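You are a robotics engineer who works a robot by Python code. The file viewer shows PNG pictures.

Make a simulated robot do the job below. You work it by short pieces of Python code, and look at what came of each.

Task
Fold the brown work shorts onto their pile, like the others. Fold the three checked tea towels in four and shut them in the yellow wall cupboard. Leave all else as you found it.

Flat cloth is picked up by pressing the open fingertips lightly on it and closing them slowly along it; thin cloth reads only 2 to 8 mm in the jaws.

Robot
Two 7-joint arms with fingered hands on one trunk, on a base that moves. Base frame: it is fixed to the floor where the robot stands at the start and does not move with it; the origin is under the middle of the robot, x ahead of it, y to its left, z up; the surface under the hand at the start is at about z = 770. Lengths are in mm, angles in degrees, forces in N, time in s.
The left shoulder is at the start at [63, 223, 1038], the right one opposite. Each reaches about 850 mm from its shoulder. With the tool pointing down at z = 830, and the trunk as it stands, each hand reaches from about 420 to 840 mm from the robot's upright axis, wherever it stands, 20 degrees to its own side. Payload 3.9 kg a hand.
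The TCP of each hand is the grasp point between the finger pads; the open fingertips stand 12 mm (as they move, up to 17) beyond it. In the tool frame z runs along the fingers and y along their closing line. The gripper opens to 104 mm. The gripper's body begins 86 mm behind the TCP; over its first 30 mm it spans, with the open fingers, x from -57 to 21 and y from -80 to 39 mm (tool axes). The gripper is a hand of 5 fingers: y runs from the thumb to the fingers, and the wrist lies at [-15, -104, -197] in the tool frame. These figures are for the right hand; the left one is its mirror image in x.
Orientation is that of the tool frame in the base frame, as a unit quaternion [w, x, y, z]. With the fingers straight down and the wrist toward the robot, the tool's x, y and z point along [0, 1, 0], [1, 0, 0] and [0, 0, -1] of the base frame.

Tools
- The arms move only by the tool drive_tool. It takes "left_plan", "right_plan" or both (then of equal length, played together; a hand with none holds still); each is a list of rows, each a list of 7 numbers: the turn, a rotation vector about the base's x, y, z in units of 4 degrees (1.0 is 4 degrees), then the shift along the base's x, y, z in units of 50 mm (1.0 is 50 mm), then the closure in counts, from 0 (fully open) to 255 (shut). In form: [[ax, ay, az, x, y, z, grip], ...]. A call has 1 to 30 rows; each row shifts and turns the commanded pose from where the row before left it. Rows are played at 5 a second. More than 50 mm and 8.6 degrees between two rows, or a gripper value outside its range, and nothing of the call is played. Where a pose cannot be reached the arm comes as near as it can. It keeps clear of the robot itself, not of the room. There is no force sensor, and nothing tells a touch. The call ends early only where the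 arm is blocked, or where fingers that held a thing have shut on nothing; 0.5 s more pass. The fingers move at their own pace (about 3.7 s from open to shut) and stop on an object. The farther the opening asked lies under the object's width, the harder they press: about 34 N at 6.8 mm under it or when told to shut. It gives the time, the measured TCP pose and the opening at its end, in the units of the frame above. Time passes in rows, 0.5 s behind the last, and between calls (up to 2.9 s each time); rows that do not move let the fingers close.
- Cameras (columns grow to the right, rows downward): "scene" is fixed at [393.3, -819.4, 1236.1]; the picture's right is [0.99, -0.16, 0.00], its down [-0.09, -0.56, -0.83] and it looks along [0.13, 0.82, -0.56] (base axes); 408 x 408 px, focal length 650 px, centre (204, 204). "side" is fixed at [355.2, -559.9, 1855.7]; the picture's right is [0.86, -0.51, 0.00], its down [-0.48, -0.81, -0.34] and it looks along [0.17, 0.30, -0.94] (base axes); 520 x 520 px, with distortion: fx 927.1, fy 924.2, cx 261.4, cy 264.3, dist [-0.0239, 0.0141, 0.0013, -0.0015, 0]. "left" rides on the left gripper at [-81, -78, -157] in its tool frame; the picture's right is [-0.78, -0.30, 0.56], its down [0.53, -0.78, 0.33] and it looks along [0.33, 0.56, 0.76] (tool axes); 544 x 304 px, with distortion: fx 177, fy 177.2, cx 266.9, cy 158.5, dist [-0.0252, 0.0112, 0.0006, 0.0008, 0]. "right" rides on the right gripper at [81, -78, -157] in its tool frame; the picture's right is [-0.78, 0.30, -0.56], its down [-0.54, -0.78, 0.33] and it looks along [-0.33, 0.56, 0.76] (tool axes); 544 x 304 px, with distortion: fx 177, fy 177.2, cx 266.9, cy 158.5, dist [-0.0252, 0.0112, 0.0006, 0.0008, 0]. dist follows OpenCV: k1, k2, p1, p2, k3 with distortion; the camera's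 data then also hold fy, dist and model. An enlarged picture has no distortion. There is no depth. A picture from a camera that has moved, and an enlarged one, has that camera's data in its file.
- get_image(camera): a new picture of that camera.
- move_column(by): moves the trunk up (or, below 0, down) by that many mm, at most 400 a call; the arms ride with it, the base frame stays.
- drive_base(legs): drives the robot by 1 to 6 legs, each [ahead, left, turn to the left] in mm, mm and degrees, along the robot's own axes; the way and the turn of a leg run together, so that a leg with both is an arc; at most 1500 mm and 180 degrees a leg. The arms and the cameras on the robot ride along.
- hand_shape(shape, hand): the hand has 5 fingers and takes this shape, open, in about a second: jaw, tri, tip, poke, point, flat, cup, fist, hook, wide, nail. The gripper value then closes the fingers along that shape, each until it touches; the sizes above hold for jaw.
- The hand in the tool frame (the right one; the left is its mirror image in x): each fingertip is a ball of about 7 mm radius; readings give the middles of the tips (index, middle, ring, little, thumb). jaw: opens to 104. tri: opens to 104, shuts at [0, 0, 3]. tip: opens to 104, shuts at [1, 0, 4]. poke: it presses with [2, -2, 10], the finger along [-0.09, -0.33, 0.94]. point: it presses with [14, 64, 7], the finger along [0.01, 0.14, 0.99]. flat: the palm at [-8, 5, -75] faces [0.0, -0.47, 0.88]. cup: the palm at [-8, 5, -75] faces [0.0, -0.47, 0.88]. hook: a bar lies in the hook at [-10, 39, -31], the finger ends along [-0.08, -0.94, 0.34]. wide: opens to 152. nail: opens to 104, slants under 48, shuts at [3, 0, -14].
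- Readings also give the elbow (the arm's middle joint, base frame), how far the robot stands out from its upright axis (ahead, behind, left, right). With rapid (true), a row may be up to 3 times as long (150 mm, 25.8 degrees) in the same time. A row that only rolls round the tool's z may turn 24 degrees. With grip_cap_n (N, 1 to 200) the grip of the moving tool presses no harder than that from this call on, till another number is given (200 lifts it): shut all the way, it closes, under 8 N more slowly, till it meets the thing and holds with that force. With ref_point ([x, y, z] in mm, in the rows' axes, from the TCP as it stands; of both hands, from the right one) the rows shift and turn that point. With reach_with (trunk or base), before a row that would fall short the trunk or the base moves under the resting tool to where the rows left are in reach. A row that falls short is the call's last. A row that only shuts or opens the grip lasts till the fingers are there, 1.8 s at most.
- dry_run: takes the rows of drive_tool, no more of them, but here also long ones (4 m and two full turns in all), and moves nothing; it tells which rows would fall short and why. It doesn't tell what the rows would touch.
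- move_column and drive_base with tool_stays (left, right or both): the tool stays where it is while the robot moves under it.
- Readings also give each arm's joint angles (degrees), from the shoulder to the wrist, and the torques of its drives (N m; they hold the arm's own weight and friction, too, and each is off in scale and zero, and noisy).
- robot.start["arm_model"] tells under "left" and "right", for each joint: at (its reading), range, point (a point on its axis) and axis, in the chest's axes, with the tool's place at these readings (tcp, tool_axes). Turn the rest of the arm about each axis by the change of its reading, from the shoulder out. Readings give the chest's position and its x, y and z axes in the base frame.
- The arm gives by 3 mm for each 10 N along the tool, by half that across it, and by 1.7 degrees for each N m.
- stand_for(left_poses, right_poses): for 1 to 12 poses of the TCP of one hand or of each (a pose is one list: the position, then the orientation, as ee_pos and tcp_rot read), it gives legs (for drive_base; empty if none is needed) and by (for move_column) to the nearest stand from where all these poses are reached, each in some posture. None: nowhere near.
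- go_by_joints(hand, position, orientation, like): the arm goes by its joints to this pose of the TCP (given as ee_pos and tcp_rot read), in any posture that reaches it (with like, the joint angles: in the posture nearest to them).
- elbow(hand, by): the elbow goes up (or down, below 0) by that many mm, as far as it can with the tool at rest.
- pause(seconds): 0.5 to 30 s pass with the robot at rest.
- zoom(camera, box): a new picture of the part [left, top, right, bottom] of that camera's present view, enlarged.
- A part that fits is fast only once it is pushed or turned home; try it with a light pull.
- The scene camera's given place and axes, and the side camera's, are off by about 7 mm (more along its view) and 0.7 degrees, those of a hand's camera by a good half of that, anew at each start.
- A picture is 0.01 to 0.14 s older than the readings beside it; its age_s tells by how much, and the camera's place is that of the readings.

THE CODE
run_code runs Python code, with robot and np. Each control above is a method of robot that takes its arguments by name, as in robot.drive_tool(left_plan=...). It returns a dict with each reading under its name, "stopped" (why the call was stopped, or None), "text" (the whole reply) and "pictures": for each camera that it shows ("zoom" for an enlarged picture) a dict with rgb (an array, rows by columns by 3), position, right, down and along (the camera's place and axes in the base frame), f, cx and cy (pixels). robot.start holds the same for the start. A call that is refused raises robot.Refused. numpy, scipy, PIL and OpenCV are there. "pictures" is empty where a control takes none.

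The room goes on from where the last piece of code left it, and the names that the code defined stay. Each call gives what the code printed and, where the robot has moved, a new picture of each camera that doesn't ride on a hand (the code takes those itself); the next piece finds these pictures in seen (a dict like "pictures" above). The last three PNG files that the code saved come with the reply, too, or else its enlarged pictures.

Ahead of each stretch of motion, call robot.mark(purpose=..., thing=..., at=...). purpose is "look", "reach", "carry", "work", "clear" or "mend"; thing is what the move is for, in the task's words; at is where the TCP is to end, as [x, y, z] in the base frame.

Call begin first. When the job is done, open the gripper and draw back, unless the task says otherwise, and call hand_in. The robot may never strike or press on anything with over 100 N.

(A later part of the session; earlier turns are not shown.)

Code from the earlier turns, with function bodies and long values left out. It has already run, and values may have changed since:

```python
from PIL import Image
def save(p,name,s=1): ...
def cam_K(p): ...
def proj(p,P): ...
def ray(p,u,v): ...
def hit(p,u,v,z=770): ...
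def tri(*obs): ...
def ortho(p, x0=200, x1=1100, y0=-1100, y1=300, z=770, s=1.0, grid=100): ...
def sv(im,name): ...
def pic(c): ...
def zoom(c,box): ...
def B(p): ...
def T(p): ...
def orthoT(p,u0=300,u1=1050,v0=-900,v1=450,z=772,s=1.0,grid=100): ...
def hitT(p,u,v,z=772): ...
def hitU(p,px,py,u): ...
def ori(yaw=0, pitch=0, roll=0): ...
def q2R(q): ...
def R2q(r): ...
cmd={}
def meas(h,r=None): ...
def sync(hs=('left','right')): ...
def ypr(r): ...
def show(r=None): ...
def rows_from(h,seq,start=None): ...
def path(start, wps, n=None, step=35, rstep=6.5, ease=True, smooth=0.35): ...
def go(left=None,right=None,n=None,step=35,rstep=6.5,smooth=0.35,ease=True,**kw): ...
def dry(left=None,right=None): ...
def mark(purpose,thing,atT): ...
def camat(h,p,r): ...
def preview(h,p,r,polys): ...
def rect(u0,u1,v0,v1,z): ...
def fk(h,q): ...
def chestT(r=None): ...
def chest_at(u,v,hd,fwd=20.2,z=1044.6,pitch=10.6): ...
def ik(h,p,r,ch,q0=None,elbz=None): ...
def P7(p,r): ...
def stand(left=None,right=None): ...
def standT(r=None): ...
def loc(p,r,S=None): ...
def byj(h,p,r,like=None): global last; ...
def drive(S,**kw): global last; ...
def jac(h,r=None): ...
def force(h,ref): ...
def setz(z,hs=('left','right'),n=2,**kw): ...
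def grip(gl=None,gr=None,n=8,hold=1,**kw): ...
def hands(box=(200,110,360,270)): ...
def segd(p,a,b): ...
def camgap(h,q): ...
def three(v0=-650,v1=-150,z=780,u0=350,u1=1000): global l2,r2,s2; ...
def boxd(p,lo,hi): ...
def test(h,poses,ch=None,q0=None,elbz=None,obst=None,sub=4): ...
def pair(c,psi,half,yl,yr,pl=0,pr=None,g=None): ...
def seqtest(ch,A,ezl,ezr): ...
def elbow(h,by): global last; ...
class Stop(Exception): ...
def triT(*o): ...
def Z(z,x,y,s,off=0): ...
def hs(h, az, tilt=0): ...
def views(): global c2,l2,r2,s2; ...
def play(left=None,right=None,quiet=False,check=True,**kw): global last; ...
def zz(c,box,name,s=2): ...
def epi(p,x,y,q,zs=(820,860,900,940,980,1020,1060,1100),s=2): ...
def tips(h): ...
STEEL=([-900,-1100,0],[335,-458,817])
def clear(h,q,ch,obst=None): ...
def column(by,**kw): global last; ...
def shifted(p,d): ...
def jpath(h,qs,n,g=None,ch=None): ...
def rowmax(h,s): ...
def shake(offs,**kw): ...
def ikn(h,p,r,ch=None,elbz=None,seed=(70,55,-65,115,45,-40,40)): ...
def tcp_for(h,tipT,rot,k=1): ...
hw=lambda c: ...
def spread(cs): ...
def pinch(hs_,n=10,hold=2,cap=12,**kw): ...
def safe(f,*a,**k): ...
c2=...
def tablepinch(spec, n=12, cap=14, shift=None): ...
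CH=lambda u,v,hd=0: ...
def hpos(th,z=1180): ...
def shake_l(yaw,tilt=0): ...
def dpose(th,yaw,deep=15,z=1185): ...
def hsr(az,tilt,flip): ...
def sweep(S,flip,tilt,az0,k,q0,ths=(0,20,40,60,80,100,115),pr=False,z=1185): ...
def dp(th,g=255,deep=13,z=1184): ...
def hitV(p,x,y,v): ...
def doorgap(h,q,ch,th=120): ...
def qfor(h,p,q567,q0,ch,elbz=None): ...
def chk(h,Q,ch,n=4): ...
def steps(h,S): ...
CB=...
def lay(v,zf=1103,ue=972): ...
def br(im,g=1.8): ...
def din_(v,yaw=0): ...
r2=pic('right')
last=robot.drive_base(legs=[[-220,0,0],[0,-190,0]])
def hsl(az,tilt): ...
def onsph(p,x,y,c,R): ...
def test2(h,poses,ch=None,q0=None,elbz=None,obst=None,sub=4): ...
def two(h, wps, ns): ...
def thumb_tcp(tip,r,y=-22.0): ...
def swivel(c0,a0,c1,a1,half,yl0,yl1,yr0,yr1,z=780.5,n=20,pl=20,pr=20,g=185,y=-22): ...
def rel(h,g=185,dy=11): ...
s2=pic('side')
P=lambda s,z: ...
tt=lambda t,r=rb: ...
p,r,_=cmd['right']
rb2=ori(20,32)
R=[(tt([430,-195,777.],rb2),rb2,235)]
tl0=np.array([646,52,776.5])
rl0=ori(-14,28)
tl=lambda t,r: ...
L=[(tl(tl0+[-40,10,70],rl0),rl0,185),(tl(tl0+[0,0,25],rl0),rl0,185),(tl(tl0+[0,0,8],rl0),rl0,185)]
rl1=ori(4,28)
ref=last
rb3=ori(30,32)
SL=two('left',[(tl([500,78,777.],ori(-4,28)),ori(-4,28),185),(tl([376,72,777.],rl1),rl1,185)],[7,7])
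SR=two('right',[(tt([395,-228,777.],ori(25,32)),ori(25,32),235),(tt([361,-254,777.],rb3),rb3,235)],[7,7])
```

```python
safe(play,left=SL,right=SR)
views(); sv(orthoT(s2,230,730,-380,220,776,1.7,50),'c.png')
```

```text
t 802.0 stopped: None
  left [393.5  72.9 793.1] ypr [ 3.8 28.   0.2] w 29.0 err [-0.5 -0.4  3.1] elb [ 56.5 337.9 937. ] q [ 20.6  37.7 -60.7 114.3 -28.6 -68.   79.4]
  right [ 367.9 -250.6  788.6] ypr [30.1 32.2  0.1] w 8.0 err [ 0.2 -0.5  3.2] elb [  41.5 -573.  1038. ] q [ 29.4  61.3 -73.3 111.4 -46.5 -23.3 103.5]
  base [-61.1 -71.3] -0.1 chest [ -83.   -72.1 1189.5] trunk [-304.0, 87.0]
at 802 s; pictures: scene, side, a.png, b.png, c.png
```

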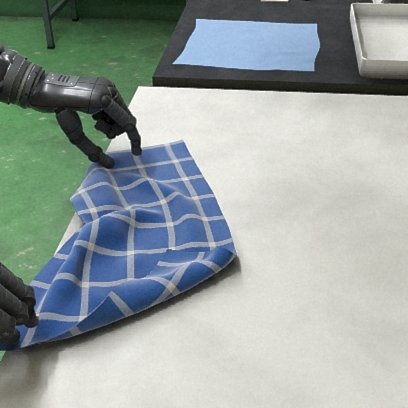

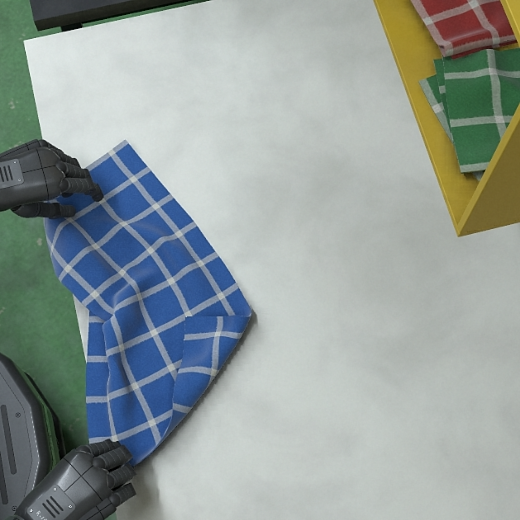

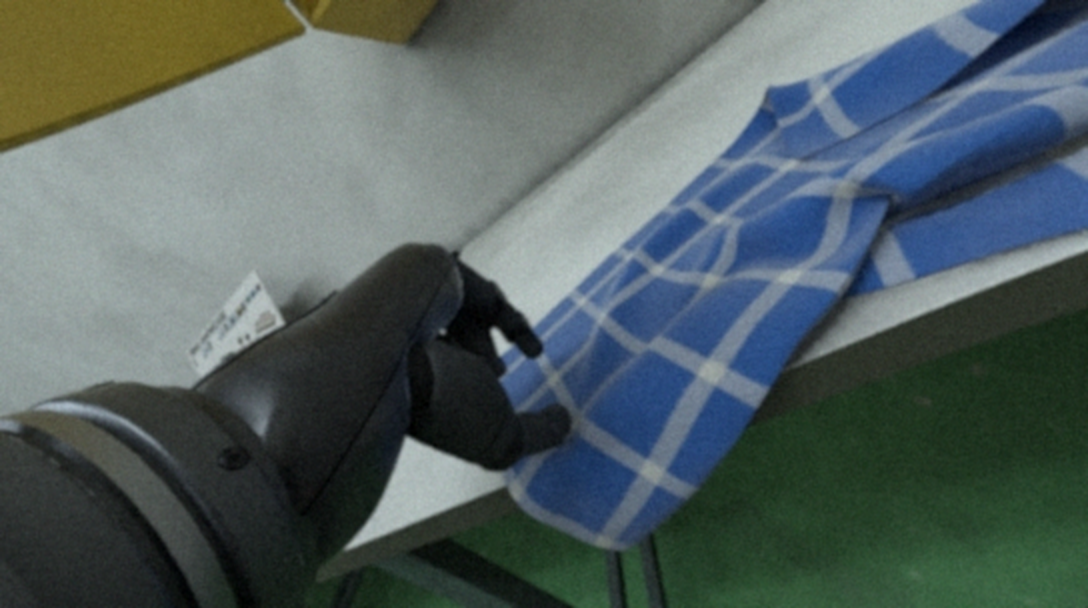

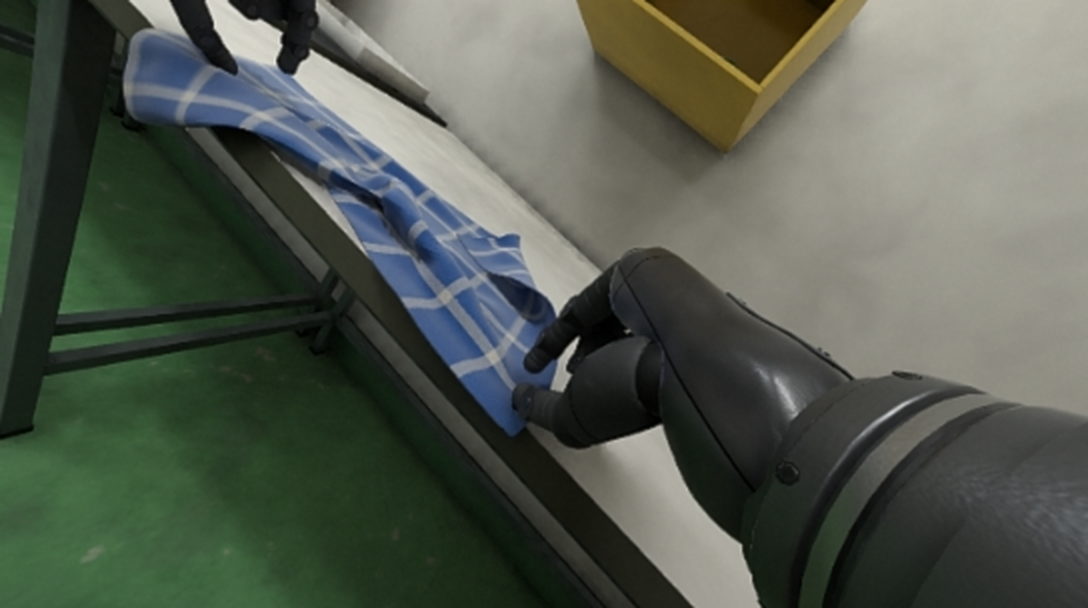

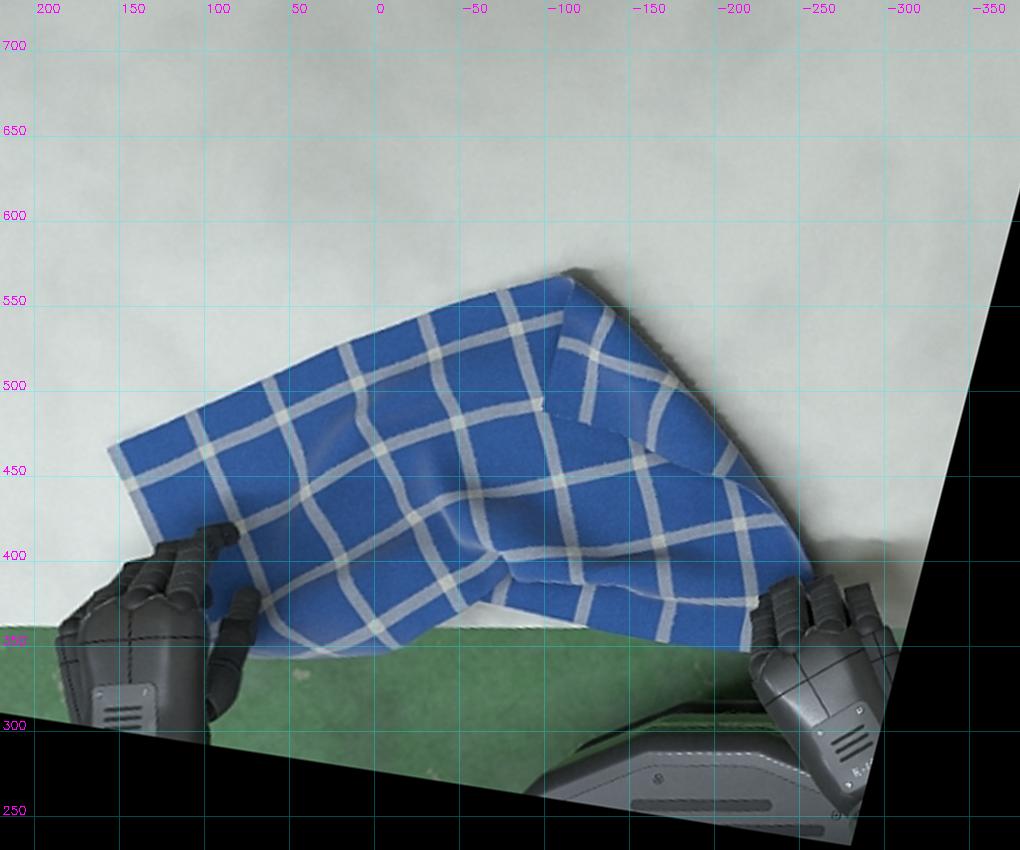

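```python
zr=zz('right',[45,0,205,120],'a.png',2); sv(br(np.array(Image.open('a.png')),1.4),'a.png')
zl=zz('left',[240,140,460,290],'b.png',2); sv(br(np.array(Image.open('b.png')),1.3),'b.png')
zc=zz('scene',[40,130,190,280],'c.png',2)
print(T(zr['position']),T(zl['position']))
```

```text
[ 198.1 -255.4  880.4] [256.9 -18.5 895.2]
at 802 s; pictures: a.png, b.png, c.png
```

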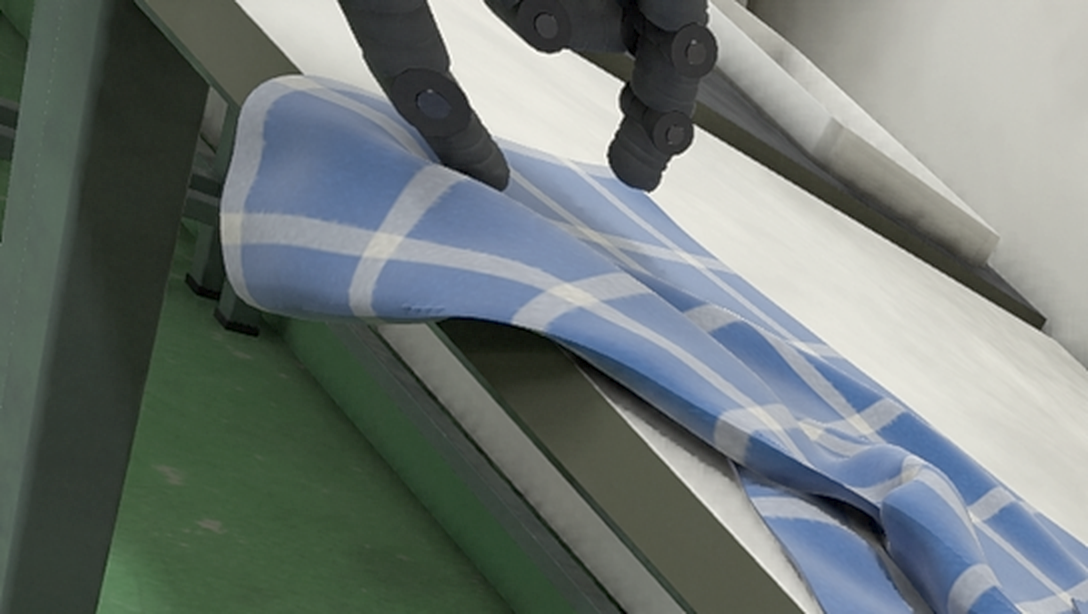

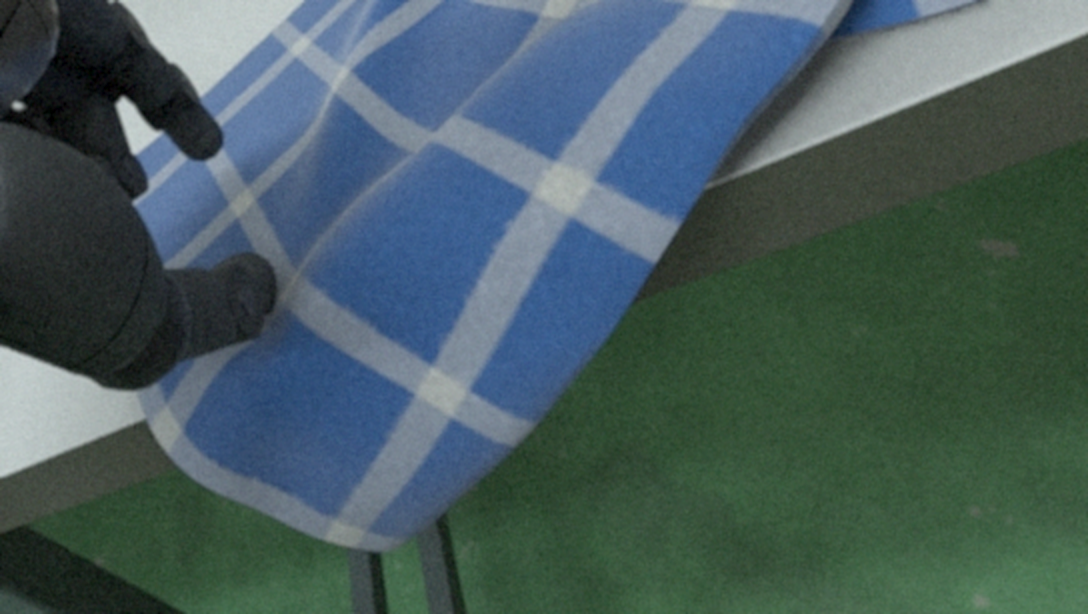

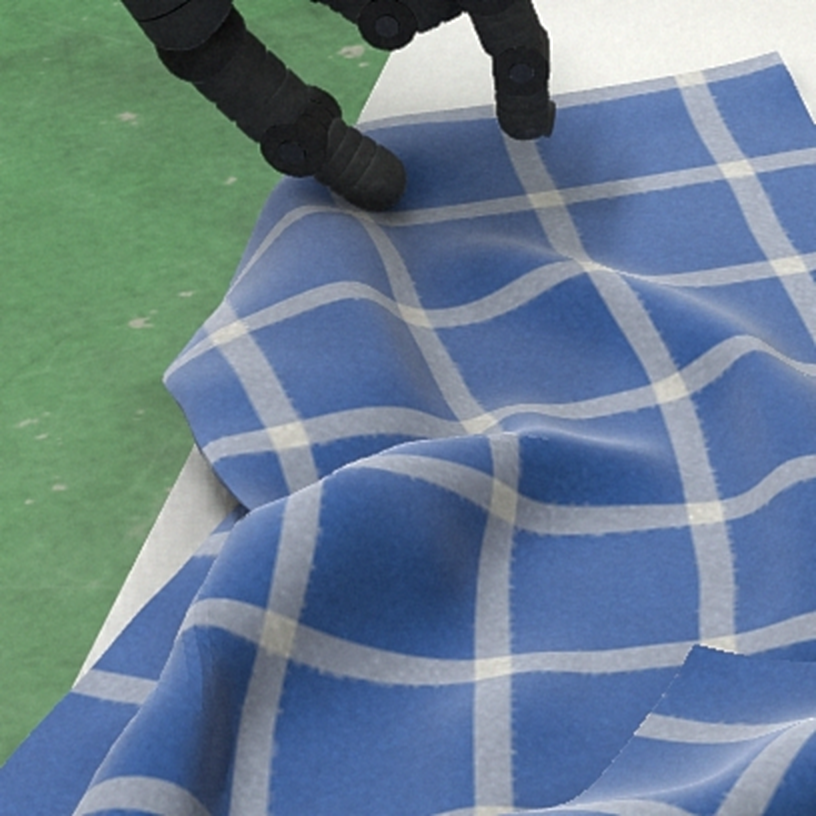

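```python
mark('mend','blue tea towel: free the tucked corner',(390,72,790))
r4=ori(8,28); ta=np.array([440,92,777.]); tb=np.array([373,66,777.])
S=path(cmd['left'],[(cmd['left'][0]+[8,2,26],rl1,185),(tl(ta+[-5,0,26],r4),r4,185),(tl(ta,r4),r4,185)],7,smooth=0.15)
r5=ori(14,28)
S+=path(S[-1],[(tl(tb,r5),r5,185)],6)
test2('left',[S[6],S[-1]])
safe(play,left=S)
views(); sv(orthoT(s2,230,730,-380,220,776,1.7,50),'c.png')
```

```text
l [458.  95. 790.] e 0.0 q [ 27.  34. -58. 103. -24. -64.  79.] elb [ 87. 322. 939.] cam 107 cup/table [355  44] door 250
   l [390.  70. 790.] e 0.0 q [ 20.  31. -60. 112. -33. -79.  81.] elb [ 58. 304. 915.] cam 107 cup/table [369  44] door 260
t 805.4 stopped: None
  left [389.4  69.9 792.4] ypr [14.1 28.   0.2] w 29.5 err [-1.1 -0.4  2.4] elb [ 58. 304. 915.] q [ 19.6  30.7 -60.  112.5 -33.1 -79.5  80.7]
  right [ 368.1 -250.4  788.8] ypr [30.1 32.2  0.1] w 7.0 err [ 0.4 -0.3  3.4] elb [  42.5 -572.7 1037. ] q [ 29.6  61.3 -73.4 111.5 -46.3 -23.3 103.4]
  base [-61.1 -71.3] -0.1 chest [ -82.8  -72.1 1189.2] trunk [-304.0, 87.0]
at 806 s; pictures: scene, side, a.png, b.png, c.png
```

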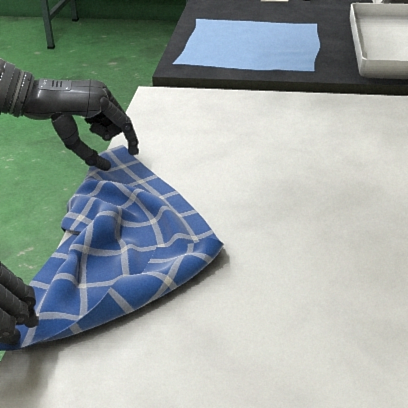

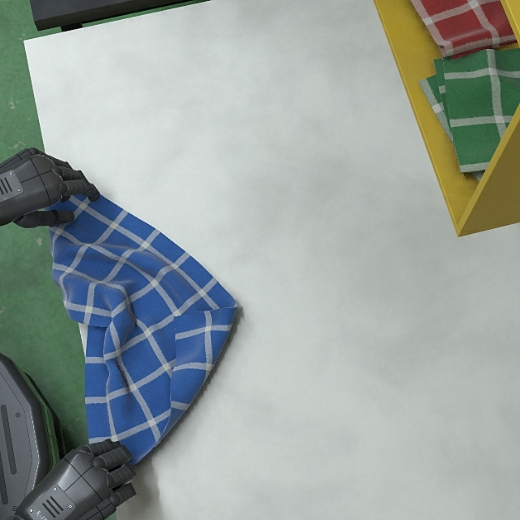

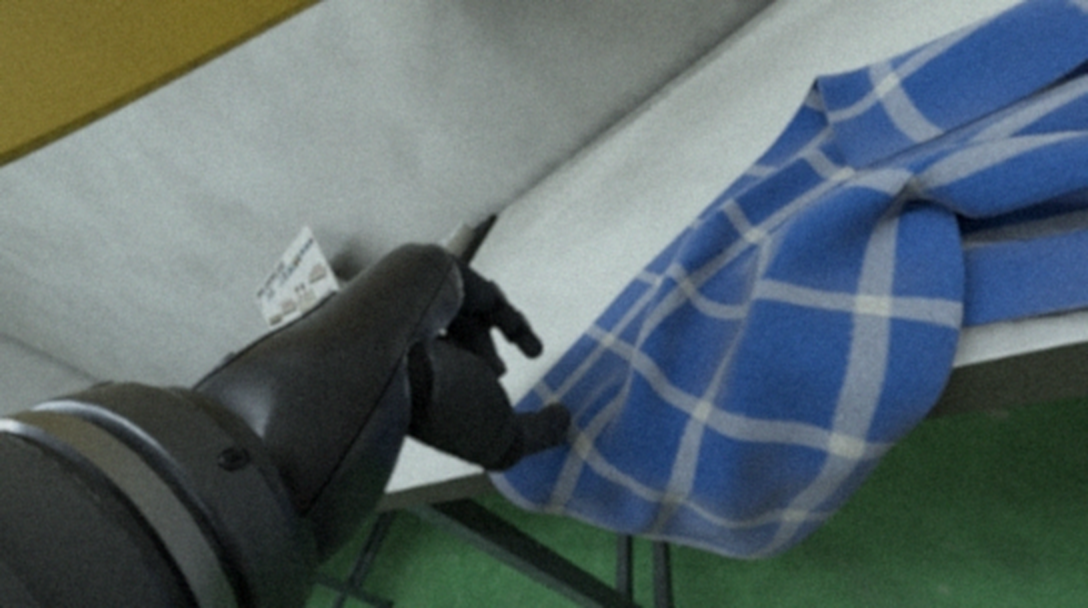

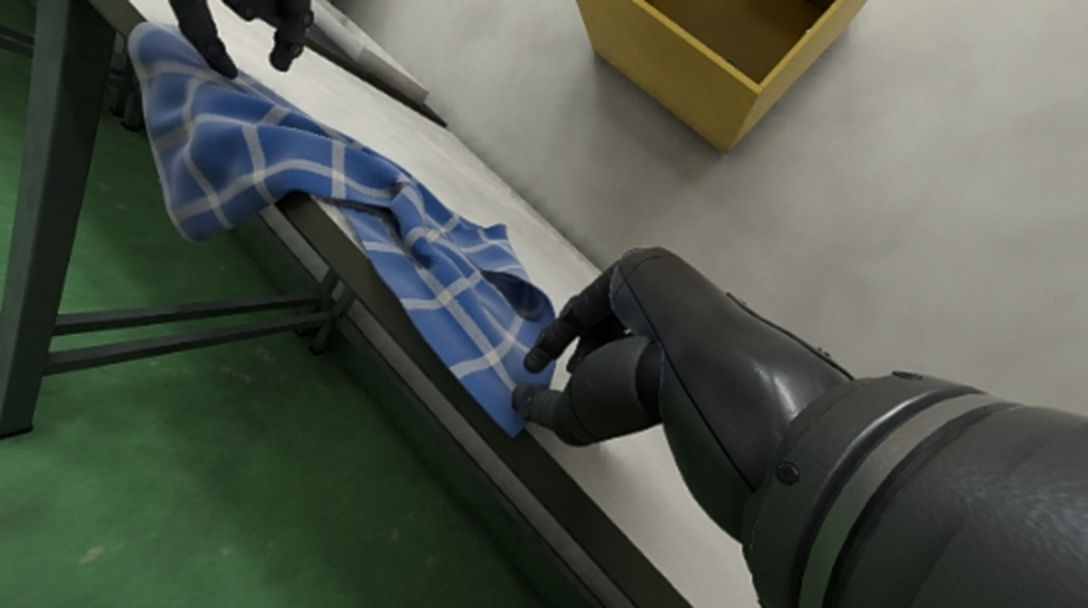

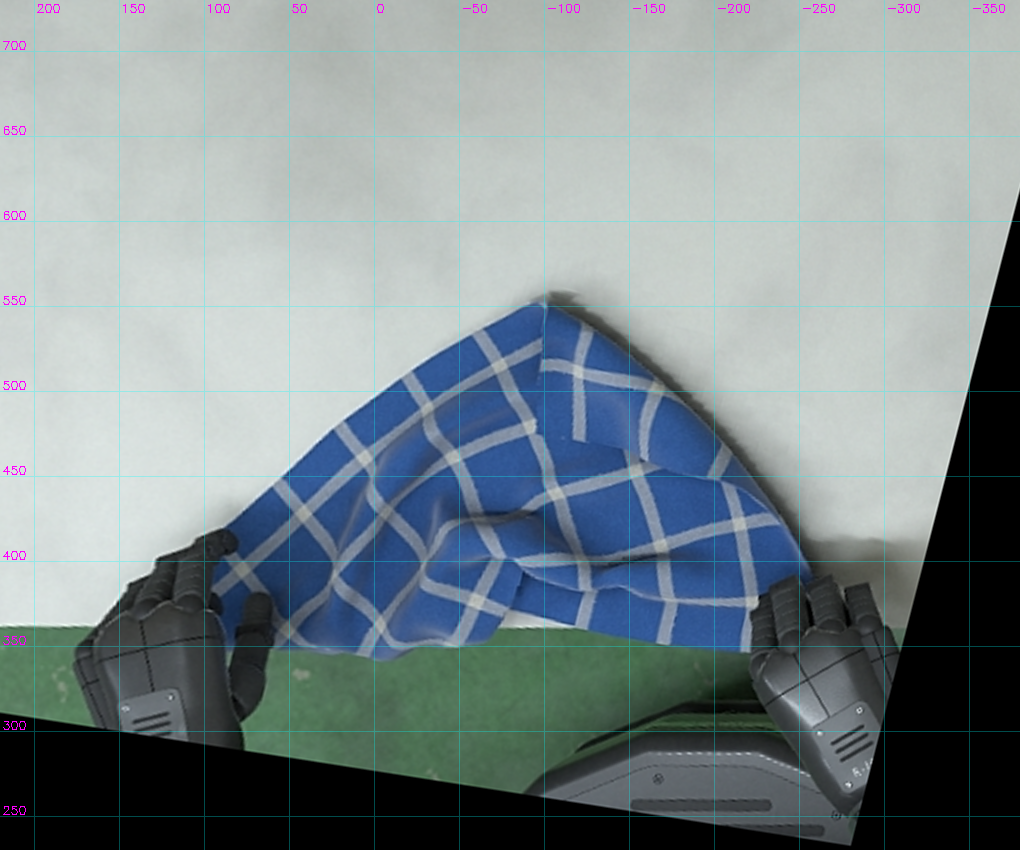

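```python
for x,y in [(513,435),(455,371),(405,303),(365,245),(527,421)]: print(hitT(r2,x/2,y/2,770))
print(tips('right')[4])
W=[(cmd['right'][0]+[-8,-2,30],ori(22,36),200),((315,-256,812),ori(10,50),160),((312,-256,776),ori(8,58),150)]
test2('right',W+[((349,-252,770),ori(8,58),150)])
```

```text
[ 350.7 -262.9  770. ]
[ 350.9 -218.4  770. ]
[ 358.9 -168.5  770. ]
[ 369.  -118.6  770. ]
[ 368.7 -263.5  770. ]
[ 360.5 -254.2  779.1]
   r [ 360. -252.  815.] e 0.0 q [ 26.  62. -72. 118. -47. -36. 103.] elb [  30. -574. 1037.] cam 107 cup/table [437  56] door 569
   r [ 315. -256.  812.] e 0.0 q [ 12.  56. -73. 117. -74. -60. 116.] elb [  -6. -556.  996.] cam 107 cup/table [460  65] door 576
   r [ 312. -256.  776.] e 0.0 q [ 10.  49. -75. 104. -89. -67. 127.] elb [  -9. -529.  964.] cam 107 cup/table [517  26] door 601
   r [ 349. -252.  770.] e 0.0 q [ 13.  46. -74.  99. -87. -64. 128.] elb [   9. -518.  955.] cam 107 cup/table [510  26] door 600
at 806 s; pictures: none, as the robot has not moved
```

```python
mark('reach','blue tea towel, right corner',(348,-255,772))
r6=ori(24,33); ta=np.array([386,-238,777.]); tb=np.array([363,-244,777.])
S=path(cmd['right'],[(cmd['right'][0]+[4,3,16],rb3,235),(tt(ta+[-2,0,16],r6),r6,235),(tt(ta,r6),r6,235)],5,smooth=0.1)
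S+=path(S[-1],[(tt(tb,r6),r6,235)],3)
W=[(S[-1][0]+[-8,-2,30],ori(20,38),200),((305,-262,812),ori(10,50),160),((302,-262,776),ori(8,58),150)]
S+=path(S[-1],W,9)
print(steps('right',S))
safe(play,right=S)
zr=zz('right',[170,110,330,250],'c.png',2); zs=zz('side',[50,400,170,520],'a.png',2); print(tips('right')[[0,4]])
```

```text
(np.float64(4.5), np.float64(16.3))
t 809.8 stopped: None
  left [389.2  69.8 792.6] ypr [14.  28.1  0.1] w 30.2 err [-1.3 -0.6  2.6] elb [ 57.3 302.8 916. ] q [ 19.5  30.7 -60.  112.2 -33.2 -79.4  80.9]
  right [ 301.5 -262.1  779. ] ypr [ 8.2 58.1  0.1] w 40.5 err [-0.5 -0.1  3. ] elb [ -11.7 -536.3  970. ] q [  8.8  50.8 -76.  105.2 -89.6 -68.5 127.1]
  base [-61.1 -71.3] -0.1 chest [ -83.3  -72.1 1190.4] trunk [-304.0, 87.0]
[[ 320.  -260.   801.9]
 [ 287.7 -263.5  752.2]]
at 810 s; pictures: scene, side, c.png, a.png
```

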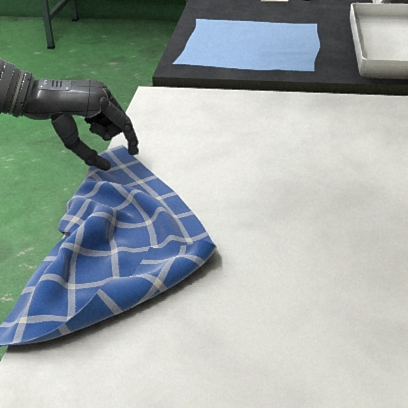

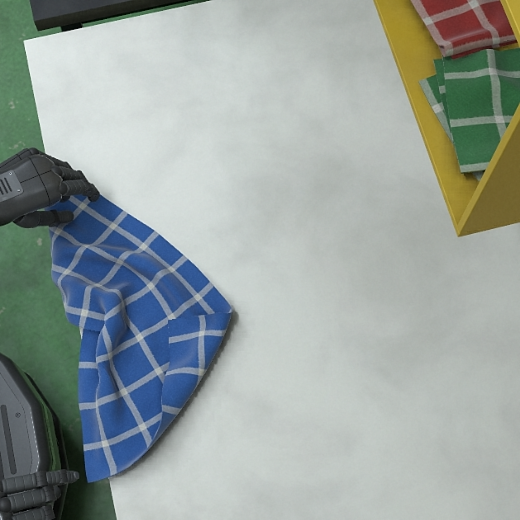

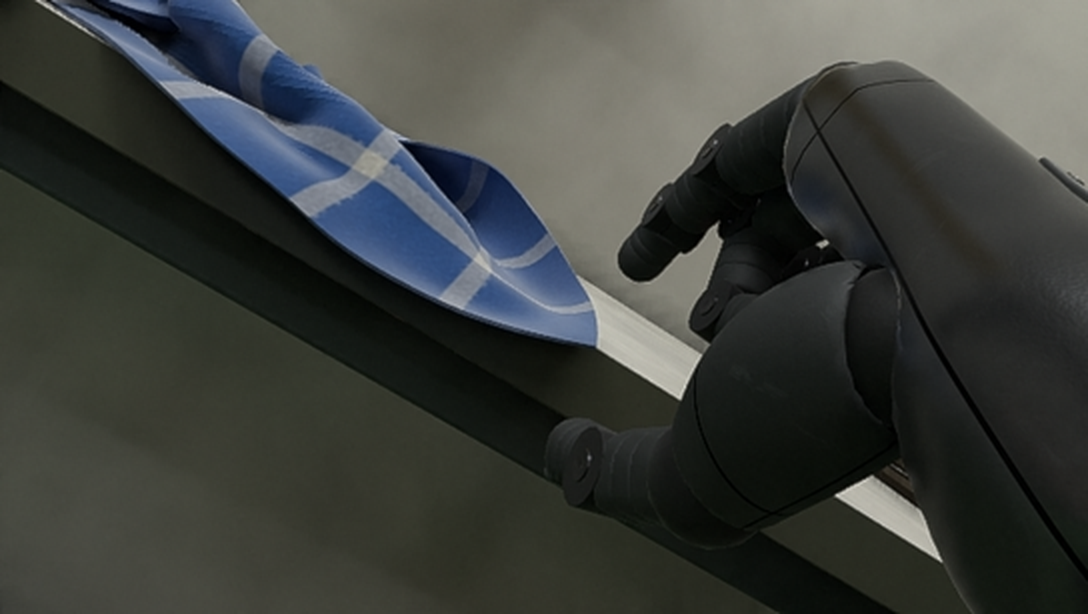

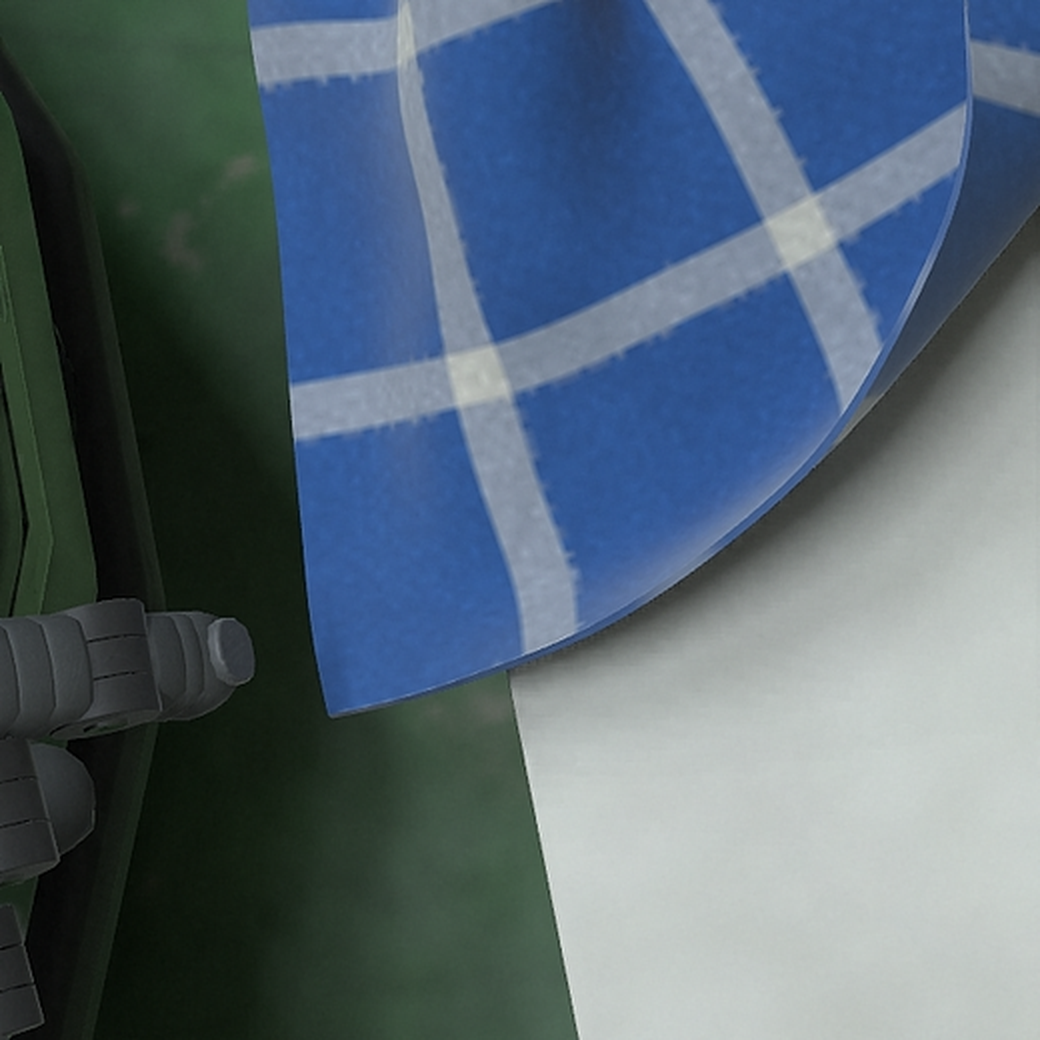

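```python
q=np.array(last['right_joint angles']); ch=chestT(); t,Rm,pts=fk('right',q); Pp=pts@ch[1].T+ch[0]
print(np.round(Pp)); print(clear('right',q,ch,CB),STEEL)
for a_ in np.linspace(0,1,6):
    p=Pp[3]+(Pp[5]-Pp[3])*a_; print(np.round(p),round(boxd(p,*STEEL)))
print(last['right_joint torques'],meas('right')[0],cmd['right'][0])
print(triT((zs,330/2,716/2),(zr,597/2,346/2)),triT((zs,293/2,412/2),(zr,452/2,303/2)),triT((zs,553/2,643/2),(zr,594/2,308/2)))
print(last['text'][:1500])
```

```text
[[ -45. -224. 1190.]
 [ -45. -293. 1190.]
 [ -38. -369. 1129.]
 [ -13. -535.  971.]
 [  19. -470.  904.]
 [  82. -307.  796.]
 [ 136. -299.  800.]]
(549, 28) ([-900, -1100, 0], [335, -458, 817])
[ -13. -535.  971.] 154
[   6. -490.  936.] 119
[  25. -444.  901.] 85
[  44. -398.  866.] 77
[  63. -353.  831.] 106
[  82. -307.  796.] 151
[4.34, 4.91, 3.85, 5.26, -1.1, -0.92, 0.01] [ 301.5 -262.1  779. ] [ 302. -262.  776.]
(array([ 336.9, -265.7,  775.7]), [0.9, 0.9]) (array([ 338. , -223.3,  764.4]), [1.3, 1.3]) (array([ 368.1, -265.6,  783. ]), [1.6, 1.6])
time: 809.8
left_ee_pos: [393.3, -40.9, 792.6]
left_tcp_rot: [0.174, 0.698, 0.673, 0.169]
left_grip_width: 30.2
left_shape: tip
left_fingertips: [[-0.3, 22.6, 4.2], [8.7, -4.4, -46.8], [24.6, -6.7, -55.9], [36.2, -8.5, -62.5], [0.2, -23.6, 3.2]]
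left_joint angles: [19.5, 30.7, -60.0, 112.2, -33.2, -79.4, 80.9]
left_joint torques: [7.11, 2.5, 2.91, 3.91, -0.44, -0.06, -0.12]
left_elbow: [139.0, 275.0, 916.0]
right_ee_pos: [217.0, -335.4, 779.0]
right_tcp_rot: [0.366, 0.66, 0.574, 0.319]
right_grip_width: 40.5
right_shape: tip
right_fingertips: [[-0.6, 29.3, 3.7], [-8.9, -3.4, -46.4], [-25.0, -6.8, -54.6], [-36.3, -8.7, -61.6], [0.5, -30.1, 2.4]]
right_joint angles: [8.8, 50.8, -76.0, 105.2, -89.6, -68.5, 127.1]
right_joint torques: [4.34, 4.91, 3.85, 5.26, -1.1, -0.92, 0.01]
right_elbow: [-160.0, -512.0, 970.0]
right joints allow a turn about the tool's z of: [180.0, -90.0]
trunk travel left (down, up): [-304.0, 87.0]
robot x, y, heading: [-78.5, -51.6, -16.2]
stands out: [480.0, 360.0, 450.0, 540.0]
chest position: [-100.0, -46.2, 1190.4]
chest axes: [[0.9593, -0.2809, -0.0279], [0.281, 0.9597, 0.0007], [0.0266, -0.0085, 0.9996]]
at 810 s; pictures: none, as the robot has not moved
```

```python
r_=ori(8,58)
S=path(cmd['right'],[((328,-256,769),r_,150),((350,-254,769),r_,155)],5,smooth=0.2)
S+=[(np.array([350-2*i/6,-254,769+5*i/6]),r_,155+100*i/6) for i in range(1,7)]; S+=[S[-1]]*3
safe(play,right=S,grip_cap_n=14); cmd['right']=S[-1]
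zr=zz('right',[190,130,310,230],'c.png',2); print(tips('right')[[0,4]])
```

```text
t 815.6 stopped: None
  left [388.8  70.  792.7] ypr [14.1 28.   0.2] w 29.2 err [-1.6 -0.4  2.7] elb [ 57.  303.7 916. ] q [ 19.5  30.7 -60.  112.3 -33.1 -79.4  80.8]
  right [ 347.9 -253.7  776.4] ypr [ 8.1 58.  -0. ] w 3.5 err [-0.1  0.3  2.4] elb [   9.1 -521.9  959. ] q [ 13.2  47.2 -73.6 100.7 -86.5 -63.3 127.1]
  base [-61.1 -71.3] -0.1 chest [ -83.3  -72.  1190.4] trunk [-304.0, 87.0]
[[ 352.5 -244.9  779. ]
 [ 346.2 -251.1  770.6]]
at 816 s; pictures: scene, side, c.png
```

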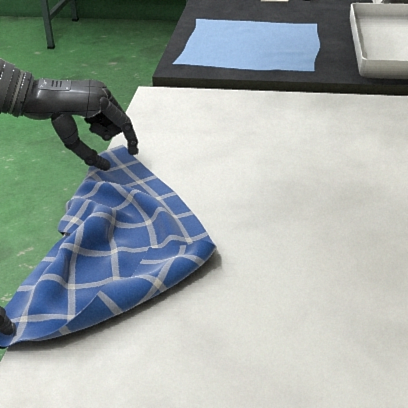

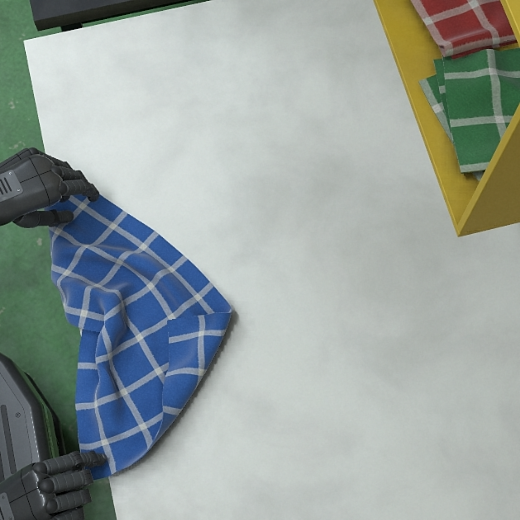

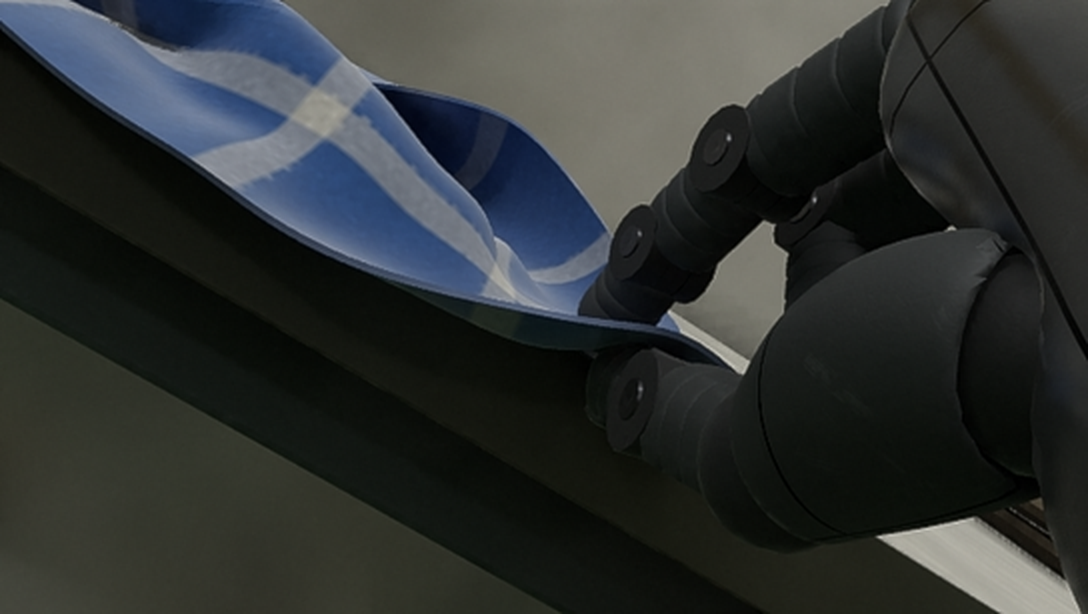

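```python
mark('work','blue tea towel: free its long edge',(262,-245,815))
R=[((320,-252,795),ori(8,55),255),((262,-245,815),ori(12,52),255)]
test2('right',R)
safe(go,right=R,n=7)
views()
```

```text
r [ 320. -252.  795.] e 0.0 q [ 11.  51. -74. 110. -82. -64. 121.] elb [  -6. -537.  974.] cam 107 cup/table [511  32] door 598
   r [ 262. -245.  815.] e 0.0 q [  6.  58. -76. 120. -84. -65. 117.] elb [ -26. -560. 1000.] cam 107 cup/table [529  48] door 603
t 817.5 stopped: None
  left [388.7  69.8 792.9] ypr [14.1 28.1  0.2] w 28.2 err [-1.8 -0.5  2.9] elb [ 58. 304. 915.] q [ 19.6  30.7 -60.  112.6 -33.  -79.6  80.6]
  right [ 261.8 -244.8  818. ] ypr [11.7 52.1  0.1] w 2.8 err [-0.2  0.2  3. ] elb [ -24.2 -561.7  998. ] q [  6.4  57.8 -76.8 121.3 -83.2 -65.5 116.3]
  base [-61.1 -71.3] -0.1 chest [ -83.5  -72.2 1188.9] trunk [-304.0, 87.0]
at 818 s; pictures: scene, side, a.png, b.png
```

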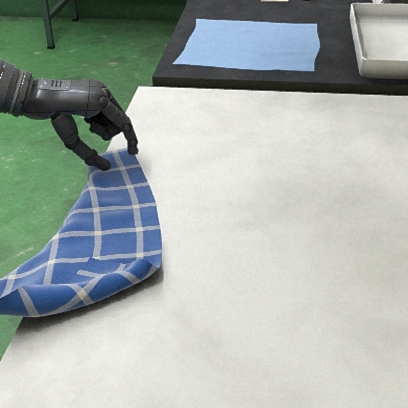

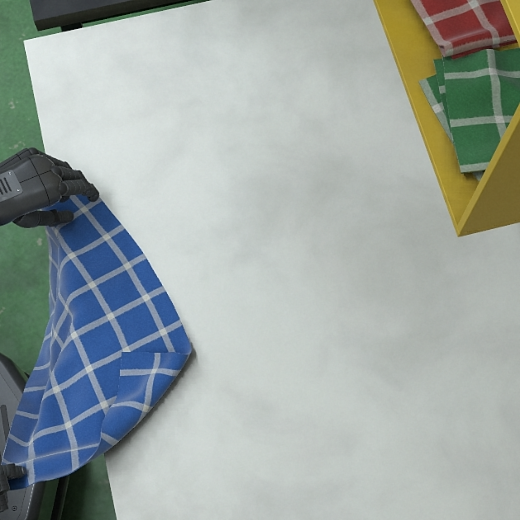

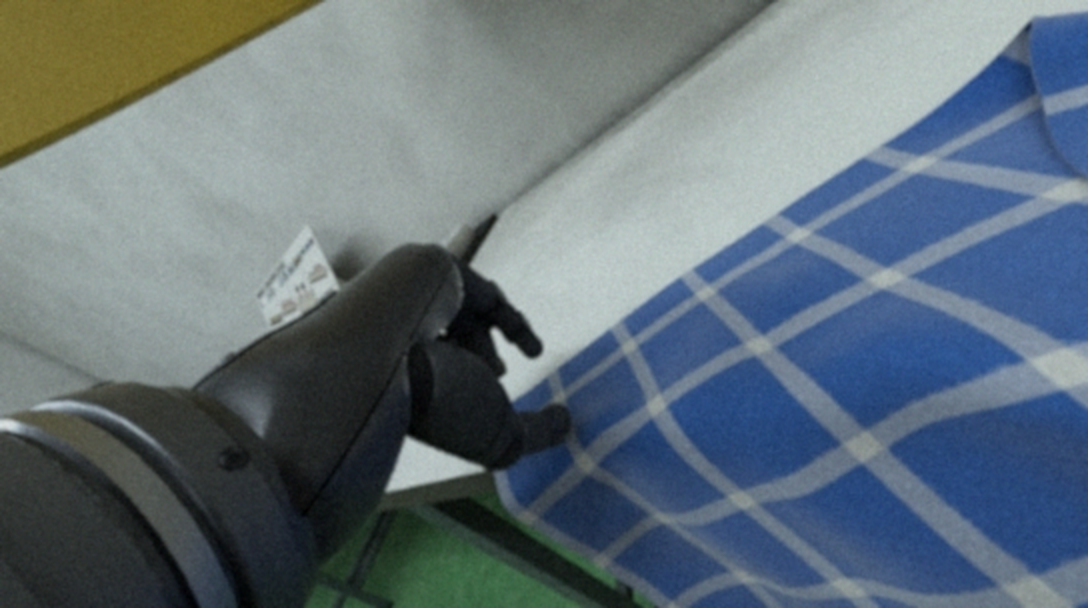

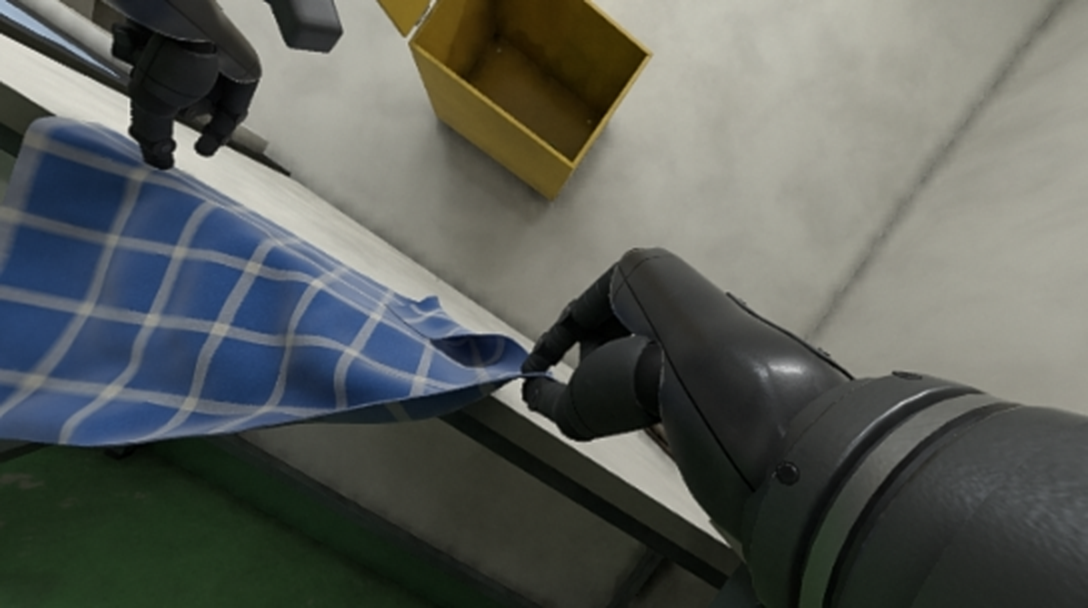

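```python
mark('work','blue tea towel: draw the left corner up to the table edge',(550,72,790))
r7=ori(0,28)
SL=two('left',[(tl([530,72,777.],r7),r7,185)],[11]); SR=two('right',[((325,-252,800),ori(6,55),255)],[11])
print([round(np.linalg.norm((a[0]+a[1].apply([0,-22,3]))-b[0])) for a,b in zip(SL,SR)])
safe(play,left=SL,right=SR)
views(); sv(orthoT(s2,230,730,-380,220,776,1.7,50),'c.png')
```

```text
[335, 338, 342, 347, 353, 359, 365, 371, 376, 380, 384]
t 820.6 stopped: None
  left [547.3  71.2 792.8] ypr [ 0.1 27.9  0. ] w 28.5 err [-0.7 -0.8  2.8] elb [144.5 292.6 958.1] q [ 38.4  28.6 -59.4  85.3 -14.8 -48.7  73. ]
  right [ 326.1 -252.1  802.3] ypr [ 6.2 54.9  0.3] w 2.8 err [ 1.1 -0.1  2.3] elb [  -3.5 -536.   970. ] q [ 10.7  50.6 -72.5 111.5 -79.9 -64.7 117.8]
  base [-61.1 -71.3] -0.1 chest [ -82.7  -72.  1189.2] trunk [-304.0, 87.0]
at 821 s; pictures: scene, side, a.png, b.png, c.png
```

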